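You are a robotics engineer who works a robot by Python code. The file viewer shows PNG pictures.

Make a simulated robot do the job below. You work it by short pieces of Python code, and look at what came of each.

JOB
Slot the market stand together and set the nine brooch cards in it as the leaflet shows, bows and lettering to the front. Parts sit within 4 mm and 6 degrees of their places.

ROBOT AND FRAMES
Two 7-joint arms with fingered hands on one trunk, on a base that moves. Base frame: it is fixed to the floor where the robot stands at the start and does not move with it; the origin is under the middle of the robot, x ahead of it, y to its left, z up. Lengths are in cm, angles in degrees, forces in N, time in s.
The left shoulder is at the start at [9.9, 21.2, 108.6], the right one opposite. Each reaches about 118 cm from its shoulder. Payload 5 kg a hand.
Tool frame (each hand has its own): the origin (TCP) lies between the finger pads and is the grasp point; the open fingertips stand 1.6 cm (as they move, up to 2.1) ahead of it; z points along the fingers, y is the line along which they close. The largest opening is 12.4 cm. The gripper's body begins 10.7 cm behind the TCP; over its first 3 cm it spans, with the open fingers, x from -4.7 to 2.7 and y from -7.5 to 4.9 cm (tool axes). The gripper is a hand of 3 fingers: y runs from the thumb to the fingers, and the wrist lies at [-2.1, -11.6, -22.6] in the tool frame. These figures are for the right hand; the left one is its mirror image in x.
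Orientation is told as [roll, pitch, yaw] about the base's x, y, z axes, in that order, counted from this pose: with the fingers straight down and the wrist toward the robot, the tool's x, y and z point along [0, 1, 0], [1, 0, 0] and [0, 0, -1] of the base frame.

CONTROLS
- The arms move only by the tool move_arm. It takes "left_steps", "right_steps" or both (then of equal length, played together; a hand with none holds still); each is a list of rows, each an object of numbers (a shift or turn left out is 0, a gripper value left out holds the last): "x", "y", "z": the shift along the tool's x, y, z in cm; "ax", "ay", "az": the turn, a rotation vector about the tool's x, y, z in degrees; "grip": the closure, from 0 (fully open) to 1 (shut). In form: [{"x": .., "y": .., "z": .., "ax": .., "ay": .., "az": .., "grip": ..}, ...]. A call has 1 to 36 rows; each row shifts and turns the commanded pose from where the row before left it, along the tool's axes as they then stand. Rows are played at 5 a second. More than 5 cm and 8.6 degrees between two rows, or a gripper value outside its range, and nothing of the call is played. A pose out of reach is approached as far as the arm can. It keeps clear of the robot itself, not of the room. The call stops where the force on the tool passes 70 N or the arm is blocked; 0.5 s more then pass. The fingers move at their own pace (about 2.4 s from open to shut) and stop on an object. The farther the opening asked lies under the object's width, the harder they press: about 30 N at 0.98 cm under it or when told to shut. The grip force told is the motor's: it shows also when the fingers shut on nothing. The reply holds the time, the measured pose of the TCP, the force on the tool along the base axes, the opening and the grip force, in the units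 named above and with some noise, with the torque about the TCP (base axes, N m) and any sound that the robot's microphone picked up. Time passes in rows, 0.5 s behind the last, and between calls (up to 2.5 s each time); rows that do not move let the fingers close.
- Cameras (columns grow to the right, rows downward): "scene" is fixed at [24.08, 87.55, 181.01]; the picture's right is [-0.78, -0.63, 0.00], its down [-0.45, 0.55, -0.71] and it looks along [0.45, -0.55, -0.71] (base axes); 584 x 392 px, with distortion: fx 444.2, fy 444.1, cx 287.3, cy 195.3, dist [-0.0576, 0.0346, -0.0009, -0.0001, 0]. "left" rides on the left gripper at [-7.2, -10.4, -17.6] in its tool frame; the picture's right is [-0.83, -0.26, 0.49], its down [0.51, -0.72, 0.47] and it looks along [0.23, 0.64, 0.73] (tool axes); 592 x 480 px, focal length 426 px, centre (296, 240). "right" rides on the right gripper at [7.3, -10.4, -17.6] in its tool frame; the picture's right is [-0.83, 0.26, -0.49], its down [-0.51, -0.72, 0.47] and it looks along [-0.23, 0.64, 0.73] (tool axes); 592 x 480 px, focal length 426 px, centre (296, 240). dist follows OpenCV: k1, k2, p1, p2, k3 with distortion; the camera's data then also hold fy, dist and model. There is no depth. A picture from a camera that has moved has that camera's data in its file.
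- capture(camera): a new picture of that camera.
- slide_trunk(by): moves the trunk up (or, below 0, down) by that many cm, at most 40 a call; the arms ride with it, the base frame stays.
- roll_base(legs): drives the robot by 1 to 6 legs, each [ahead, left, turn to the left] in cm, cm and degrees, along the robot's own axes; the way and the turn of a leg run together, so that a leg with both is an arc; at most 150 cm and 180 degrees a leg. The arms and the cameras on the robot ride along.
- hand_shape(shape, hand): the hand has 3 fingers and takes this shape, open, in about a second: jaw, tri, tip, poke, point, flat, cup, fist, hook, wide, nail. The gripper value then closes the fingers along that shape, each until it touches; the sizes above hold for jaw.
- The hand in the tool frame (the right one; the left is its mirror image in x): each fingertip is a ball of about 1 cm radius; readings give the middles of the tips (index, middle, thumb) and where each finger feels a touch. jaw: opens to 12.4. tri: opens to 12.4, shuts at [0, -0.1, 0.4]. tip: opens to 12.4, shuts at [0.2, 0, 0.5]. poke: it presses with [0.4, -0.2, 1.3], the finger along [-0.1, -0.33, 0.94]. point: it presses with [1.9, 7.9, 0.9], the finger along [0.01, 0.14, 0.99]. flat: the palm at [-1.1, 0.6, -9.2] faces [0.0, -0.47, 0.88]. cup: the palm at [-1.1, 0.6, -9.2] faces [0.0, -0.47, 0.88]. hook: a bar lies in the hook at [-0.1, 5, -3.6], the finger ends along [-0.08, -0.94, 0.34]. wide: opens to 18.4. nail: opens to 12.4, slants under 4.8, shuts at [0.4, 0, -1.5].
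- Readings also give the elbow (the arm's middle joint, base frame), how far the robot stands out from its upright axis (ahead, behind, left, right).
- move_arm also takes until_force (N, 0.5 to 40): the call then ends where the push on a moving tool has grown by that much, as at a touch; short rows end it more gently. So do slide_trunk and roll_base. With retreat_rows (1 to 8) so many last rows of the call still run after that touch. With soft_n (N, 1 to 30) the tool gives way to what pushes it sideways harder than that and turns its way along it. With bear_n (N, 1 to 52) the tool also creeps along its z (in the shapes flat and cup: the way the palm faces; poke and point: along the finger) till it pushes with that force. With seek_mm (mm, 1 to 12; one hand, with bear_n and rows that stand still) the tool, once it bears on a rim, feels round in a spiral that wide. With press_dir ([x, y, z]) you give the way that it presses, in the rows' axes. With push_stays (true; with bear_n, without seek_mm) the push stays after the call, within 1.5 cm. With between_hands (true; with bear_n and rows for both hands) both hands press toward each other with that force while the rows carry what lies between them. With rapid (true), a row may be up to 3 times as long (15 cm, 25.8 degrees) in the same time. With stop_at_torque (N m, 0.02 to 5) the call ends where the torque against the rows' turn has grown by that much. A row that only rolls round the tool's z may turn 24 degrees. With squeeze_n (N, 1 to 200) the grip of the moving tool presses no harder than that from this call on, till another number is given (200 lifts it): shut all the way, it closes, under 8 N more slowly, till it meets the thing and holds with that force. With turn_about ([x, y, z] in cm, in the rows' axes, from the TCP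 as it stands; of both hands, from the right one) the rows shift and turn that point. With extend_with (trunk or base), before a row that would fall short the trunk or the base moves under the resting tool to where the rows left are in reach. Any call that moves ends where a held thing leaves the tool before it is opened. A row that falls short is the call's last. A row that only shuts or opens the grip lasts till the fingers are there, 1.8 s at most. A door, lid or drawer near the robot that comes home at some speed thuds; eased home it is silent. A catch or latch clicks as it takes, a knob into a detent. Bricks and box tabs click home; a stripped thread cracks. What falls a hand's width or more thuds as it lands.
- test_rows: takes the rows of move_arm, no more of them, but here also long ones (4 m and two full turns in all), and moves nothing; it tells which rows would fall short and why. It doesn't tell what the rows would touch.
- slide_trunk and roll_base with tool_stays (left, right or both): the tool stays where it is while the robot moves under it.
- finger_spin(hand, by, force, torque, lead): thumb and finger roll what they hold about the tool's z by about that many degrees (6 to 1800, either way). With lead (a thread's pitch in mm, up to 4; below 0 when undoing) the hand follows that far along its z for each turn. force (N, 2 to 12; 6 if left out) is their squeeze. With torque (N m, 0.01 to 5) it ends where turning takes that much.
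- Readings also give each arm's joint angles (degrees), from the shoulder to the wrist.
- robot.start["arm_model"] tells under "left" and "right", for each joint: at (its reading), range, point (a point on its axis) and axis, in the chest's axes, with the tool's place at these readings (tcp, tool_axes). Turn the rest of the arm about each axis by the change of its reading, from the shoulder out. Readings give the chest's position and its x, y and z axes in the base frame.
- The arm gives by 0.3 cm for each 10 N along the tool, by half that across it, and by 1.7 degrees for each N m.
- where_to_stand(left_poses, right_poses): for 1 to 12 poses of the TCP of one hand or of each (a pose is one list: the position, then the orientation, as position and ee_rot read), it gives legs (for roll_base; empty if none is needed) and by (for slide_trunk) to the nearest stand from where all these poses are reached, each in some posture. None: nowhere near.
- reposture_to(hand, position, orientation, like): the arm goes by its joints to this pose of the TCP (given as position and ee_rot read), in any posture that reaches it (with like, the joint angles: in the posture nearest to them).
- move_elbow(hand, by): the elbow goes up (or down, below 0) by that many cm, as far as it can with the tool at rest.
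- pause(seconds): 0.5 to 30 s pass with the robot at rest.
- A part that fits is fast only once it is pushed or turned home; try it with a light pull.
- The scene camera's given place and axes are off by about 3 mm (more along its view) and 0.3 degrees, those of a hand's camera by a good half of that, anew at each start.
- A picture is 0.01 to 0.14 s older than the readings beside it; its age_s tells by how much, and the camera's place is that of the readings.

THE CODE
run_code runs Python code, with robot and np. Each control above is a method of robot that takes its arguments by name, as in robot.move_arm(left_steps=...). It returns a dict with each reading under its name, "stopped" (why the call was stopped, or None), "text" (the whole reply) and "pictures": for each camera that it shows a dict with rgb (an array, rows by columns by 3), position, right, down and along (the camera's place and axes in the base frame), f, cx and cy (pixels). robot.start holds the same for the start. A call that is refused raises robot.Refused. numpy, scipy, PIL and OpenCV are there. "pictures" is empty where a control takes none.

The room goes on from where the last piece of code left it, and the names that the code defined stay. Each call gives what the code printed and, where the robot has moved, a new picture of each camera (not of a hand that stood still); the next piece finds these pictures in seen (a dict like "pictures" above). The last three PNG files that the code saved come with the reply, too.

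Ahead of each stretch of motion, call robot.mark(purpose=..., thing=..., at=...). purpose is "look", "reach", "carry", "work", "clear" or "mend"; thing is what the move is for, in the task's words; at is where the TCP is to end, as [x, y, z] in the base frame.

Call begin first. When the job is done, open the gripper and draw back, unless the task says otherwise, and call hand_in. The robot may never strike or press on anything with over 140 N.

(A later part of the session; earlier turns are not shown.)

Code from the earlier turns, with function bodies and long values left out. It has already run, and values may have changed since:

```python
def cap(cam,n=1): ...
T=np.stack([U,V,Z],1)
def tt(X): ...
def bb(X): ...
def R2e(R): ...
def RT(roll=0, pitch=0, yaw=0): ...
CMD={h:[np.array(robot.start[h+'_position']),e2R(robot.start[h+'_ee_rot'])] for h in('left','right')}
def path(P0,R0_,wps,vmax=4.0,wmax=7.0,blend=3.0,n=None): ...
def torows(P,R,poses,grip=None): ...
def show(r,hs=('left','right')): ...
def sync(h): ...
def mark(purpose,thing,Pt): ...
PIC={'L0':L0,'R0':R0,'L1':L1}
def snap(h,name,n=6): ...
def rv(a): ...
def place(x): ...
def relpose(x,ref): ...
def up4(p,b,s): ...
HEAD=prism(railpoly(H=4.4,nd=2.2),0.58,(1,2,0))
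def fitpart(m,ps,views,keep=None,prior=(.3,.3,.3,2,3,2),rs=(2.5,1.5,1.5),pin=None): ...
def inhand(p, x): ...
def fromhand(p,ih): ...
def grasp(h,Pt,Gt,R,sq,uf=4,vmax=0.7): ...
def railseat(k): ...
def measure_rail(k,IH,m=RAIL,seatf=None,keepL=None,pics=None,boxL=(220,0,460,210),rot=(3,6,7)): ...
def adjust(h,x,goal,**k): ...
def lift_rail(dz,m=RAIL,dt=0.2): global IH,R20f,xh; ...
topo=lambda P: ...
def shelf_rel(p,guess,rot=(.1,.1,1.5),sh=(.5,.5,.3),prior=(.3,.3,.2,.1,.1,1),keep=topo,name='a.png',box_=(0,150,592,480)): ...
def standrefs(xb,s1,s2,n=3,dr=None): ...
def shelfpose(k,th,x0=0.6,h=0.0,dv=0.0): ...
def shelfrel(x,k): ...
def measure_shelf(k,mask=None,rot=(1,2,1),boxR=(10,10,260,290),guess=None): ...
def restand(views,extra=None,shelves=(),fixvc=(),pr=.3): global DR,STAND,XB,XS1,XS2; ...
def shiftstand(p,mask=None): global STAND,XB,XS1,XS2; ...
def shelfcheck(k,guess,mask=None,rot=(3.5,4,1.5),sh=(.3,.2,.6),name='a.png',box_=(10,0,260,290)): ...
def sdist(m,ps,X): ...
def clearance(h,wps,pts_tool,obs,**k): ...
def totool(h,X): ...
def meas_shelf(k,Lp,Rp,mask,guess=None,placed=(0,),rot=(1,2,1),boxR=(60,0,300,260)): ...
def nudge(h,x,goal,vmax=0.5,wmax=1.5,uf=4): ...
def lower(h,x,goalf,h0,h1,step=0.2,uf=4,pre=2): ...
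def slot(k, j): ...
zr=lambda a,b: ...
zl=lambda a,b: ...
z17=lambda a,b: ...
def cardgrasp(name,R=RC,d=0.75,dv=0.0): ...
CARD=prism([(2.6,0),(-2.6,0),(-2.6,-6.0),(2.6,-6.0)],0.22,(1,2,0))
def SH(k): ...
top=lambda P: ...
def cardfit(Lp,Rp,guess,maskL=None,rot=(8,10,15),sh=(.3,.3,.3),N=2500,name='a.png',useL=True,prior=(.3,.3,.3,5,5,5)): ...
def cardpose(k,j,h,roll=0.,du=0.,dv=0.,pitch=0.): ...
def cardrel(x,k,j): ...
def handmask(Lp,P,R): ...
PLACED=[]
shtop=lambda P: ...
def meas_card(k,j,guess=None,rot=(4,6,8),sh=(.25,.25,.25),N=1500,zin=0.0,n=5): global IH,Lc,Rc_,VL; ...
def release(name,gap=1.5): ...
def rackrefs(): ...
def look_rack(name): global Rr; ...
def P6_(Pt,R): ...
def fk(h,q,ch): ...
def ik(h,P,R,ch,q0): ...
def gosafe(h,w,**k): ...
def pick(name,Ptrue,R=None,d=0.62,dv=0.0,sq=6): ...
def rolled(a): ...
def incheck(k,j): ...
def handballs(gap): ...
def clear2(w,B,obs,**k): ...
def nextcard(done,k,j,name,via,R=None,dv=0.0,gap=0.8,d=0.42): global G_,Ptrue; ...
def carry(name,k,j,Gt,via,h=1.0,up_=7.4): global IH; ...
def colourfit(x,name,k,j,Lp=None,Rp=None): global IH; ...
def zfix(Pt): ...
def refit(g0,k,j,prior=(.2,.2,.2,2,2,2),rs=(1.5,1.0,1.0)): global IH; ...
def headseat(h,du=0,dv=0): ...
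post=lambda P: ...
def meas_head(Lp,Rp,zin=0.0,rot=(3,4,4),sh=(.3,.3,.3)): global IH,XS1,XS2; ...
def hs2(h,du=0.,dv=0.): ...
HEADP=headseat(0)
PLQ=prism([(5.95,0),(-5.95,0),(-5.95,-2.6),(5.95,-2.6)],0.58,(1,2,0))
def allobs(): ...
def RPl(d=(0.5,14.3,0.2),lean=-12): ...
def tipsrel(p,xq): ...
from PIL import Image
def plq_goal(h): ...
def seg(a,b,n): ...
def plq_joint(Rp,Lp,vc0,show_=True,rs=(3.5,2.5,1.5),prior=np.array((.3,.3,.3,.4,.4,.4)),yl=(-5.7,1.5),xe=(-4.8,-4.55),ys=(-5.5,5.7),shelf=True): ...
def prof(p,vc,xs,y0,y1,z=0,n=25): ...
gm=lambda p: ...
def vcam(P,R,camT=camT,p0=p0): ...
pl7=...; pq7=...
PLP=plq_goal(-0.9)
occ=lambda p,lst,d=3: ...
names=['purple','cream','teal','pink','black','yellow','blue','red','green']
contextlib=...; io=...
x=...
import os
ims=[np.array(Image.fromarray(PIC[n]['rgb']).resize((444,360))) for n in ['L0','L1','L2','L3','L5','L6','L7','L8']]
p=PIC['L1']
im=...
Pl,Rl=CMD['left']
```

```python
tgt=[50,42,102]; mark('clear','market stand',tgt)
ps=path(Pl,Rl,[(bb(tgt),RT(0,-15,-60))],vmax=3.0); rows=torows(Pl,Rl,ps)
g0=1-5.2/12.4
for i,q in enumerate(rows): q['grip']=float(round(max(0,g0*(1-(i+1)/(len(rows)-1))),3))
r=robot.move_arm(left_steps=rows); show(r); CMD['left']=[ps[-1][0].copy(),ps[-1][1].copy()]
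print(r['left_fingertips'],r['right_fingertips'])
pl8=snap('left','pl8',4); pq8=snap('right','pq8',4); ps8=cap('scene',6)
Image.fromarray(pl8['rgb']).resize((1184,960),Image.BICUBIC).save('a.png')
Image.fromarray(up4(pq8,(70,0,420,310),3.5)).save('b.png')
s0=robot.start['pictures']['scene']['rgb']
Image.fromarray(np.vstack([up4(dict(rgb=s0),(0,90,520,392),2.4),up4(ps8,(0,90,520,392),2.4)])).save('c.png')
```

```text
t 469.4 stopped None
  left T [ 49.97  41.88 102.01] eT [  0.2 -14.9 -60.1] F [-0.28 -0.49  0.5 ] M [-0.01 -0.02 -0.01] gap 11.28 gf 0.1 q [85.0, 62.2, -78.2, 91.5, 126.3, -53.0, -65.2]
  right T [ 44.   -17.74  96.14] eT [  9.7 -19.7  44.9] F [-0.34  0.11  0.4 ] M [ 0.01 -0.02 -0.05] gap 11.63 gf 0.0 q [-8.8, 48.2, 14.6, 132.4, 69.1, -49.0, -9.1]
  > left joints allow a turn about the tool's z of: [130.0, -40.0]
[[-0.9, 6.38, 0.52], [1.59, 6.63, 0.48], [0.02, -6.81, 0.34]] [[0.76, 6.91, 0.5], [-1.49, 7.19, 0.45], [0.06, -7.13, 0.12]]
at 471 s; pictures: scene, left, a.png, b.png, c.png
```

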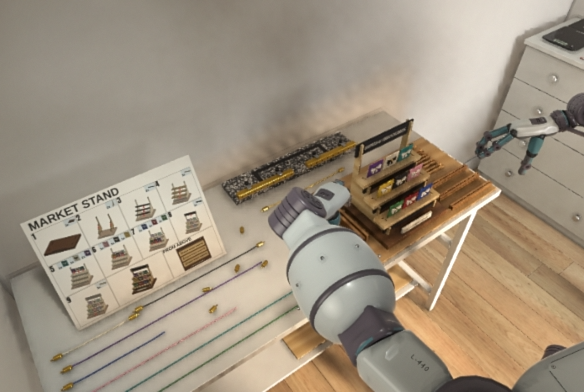

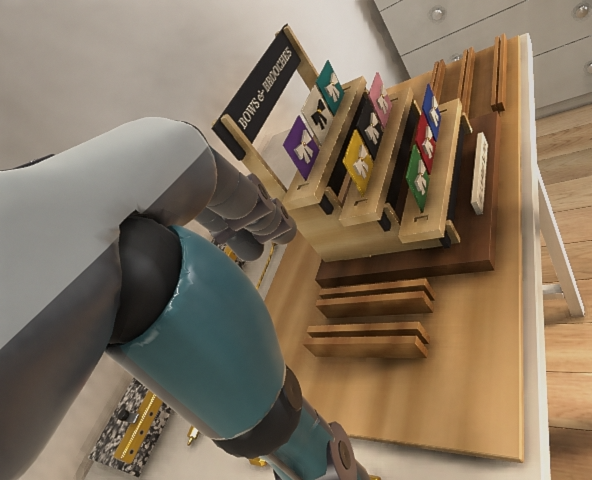

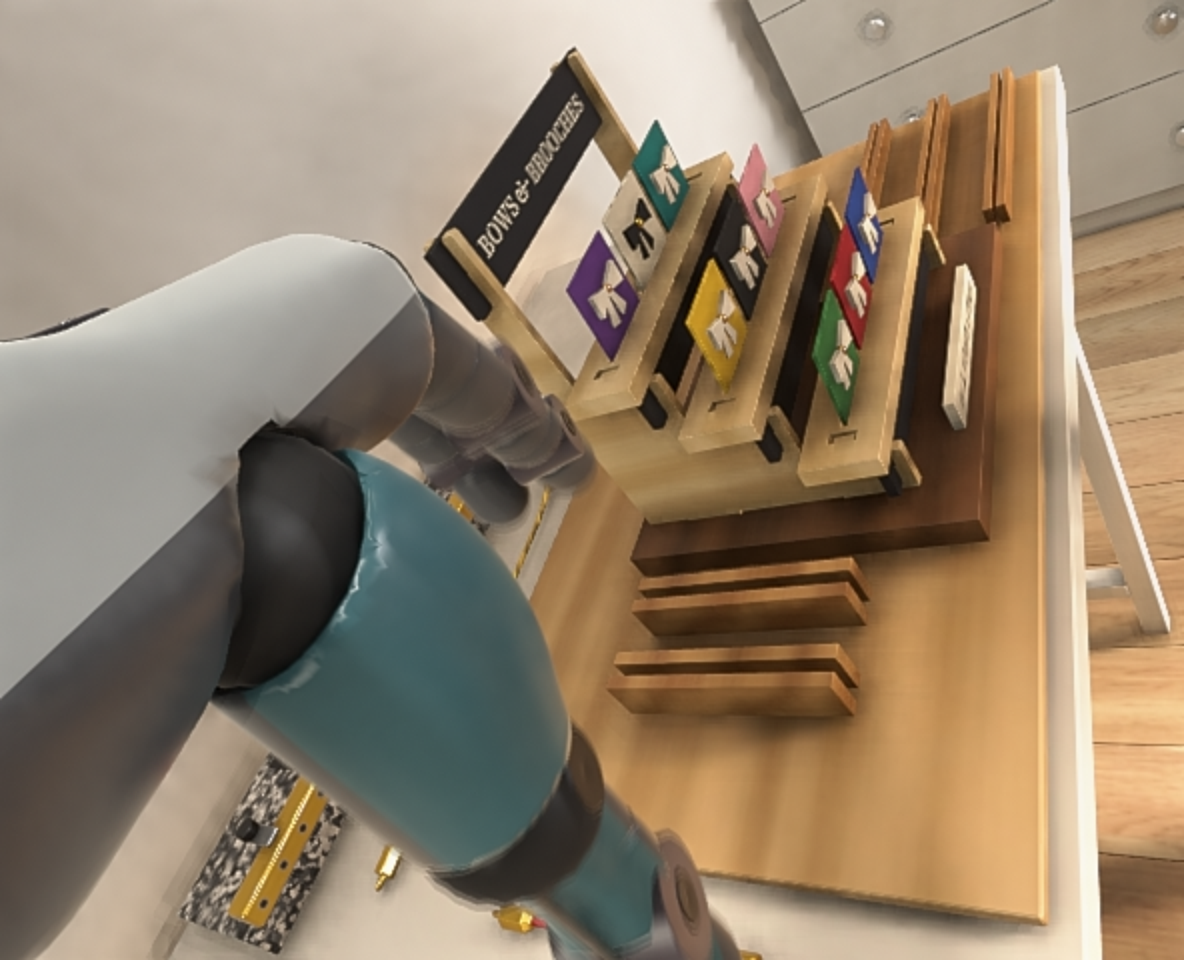

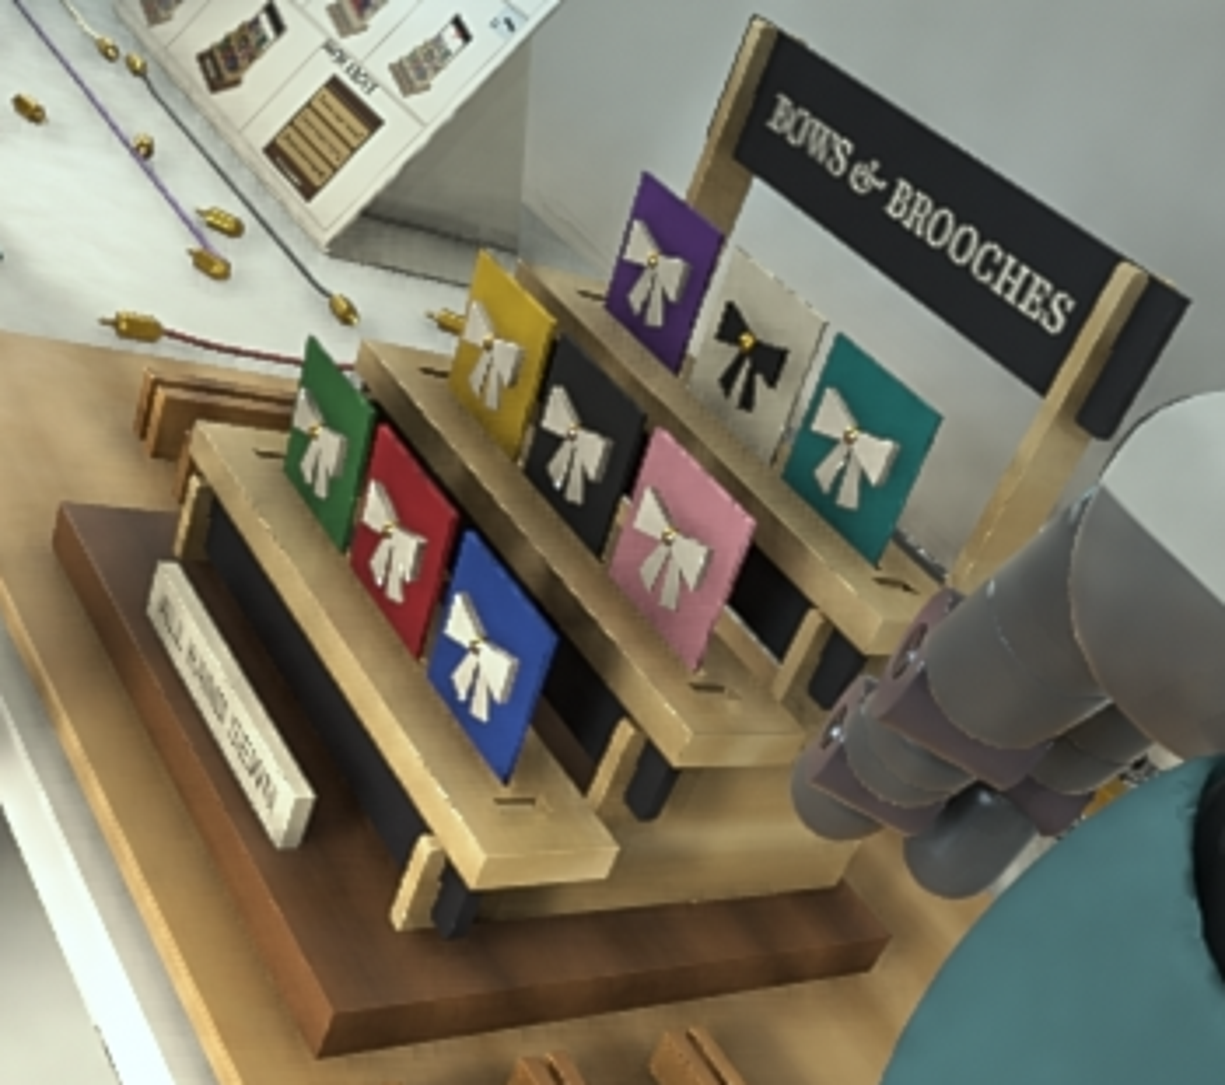

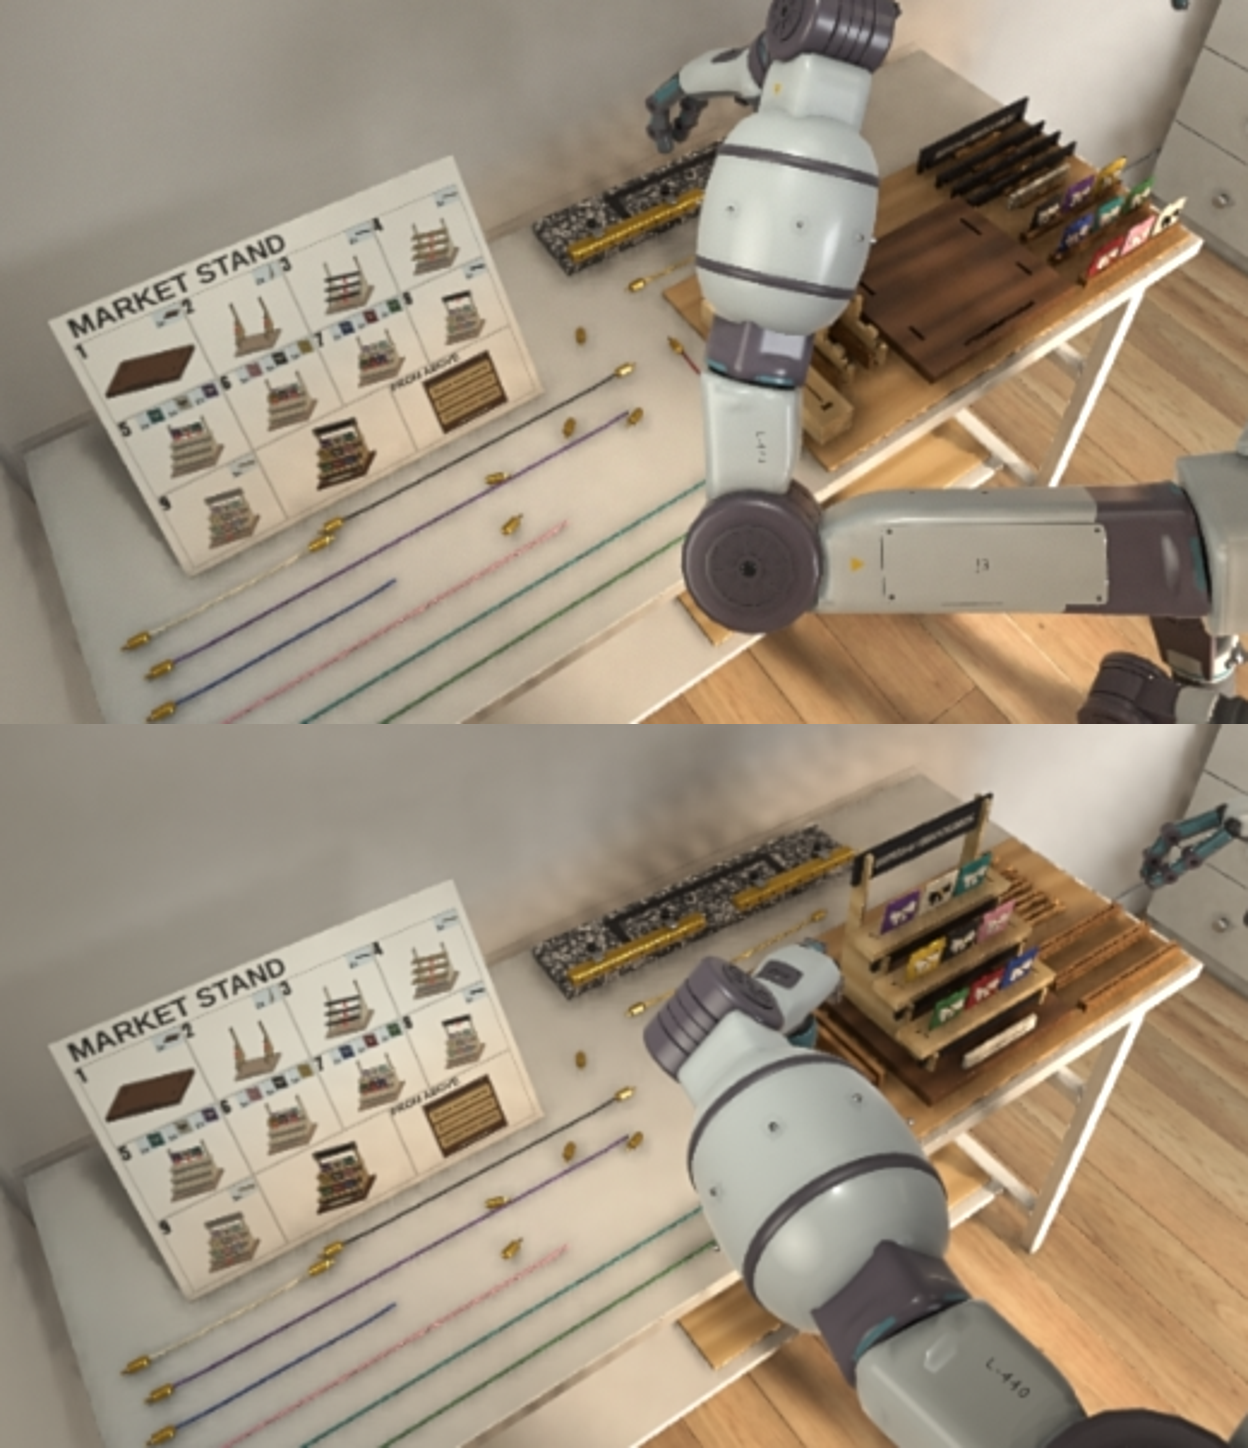

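Request:
hand_in()

```text
Handed in.
```

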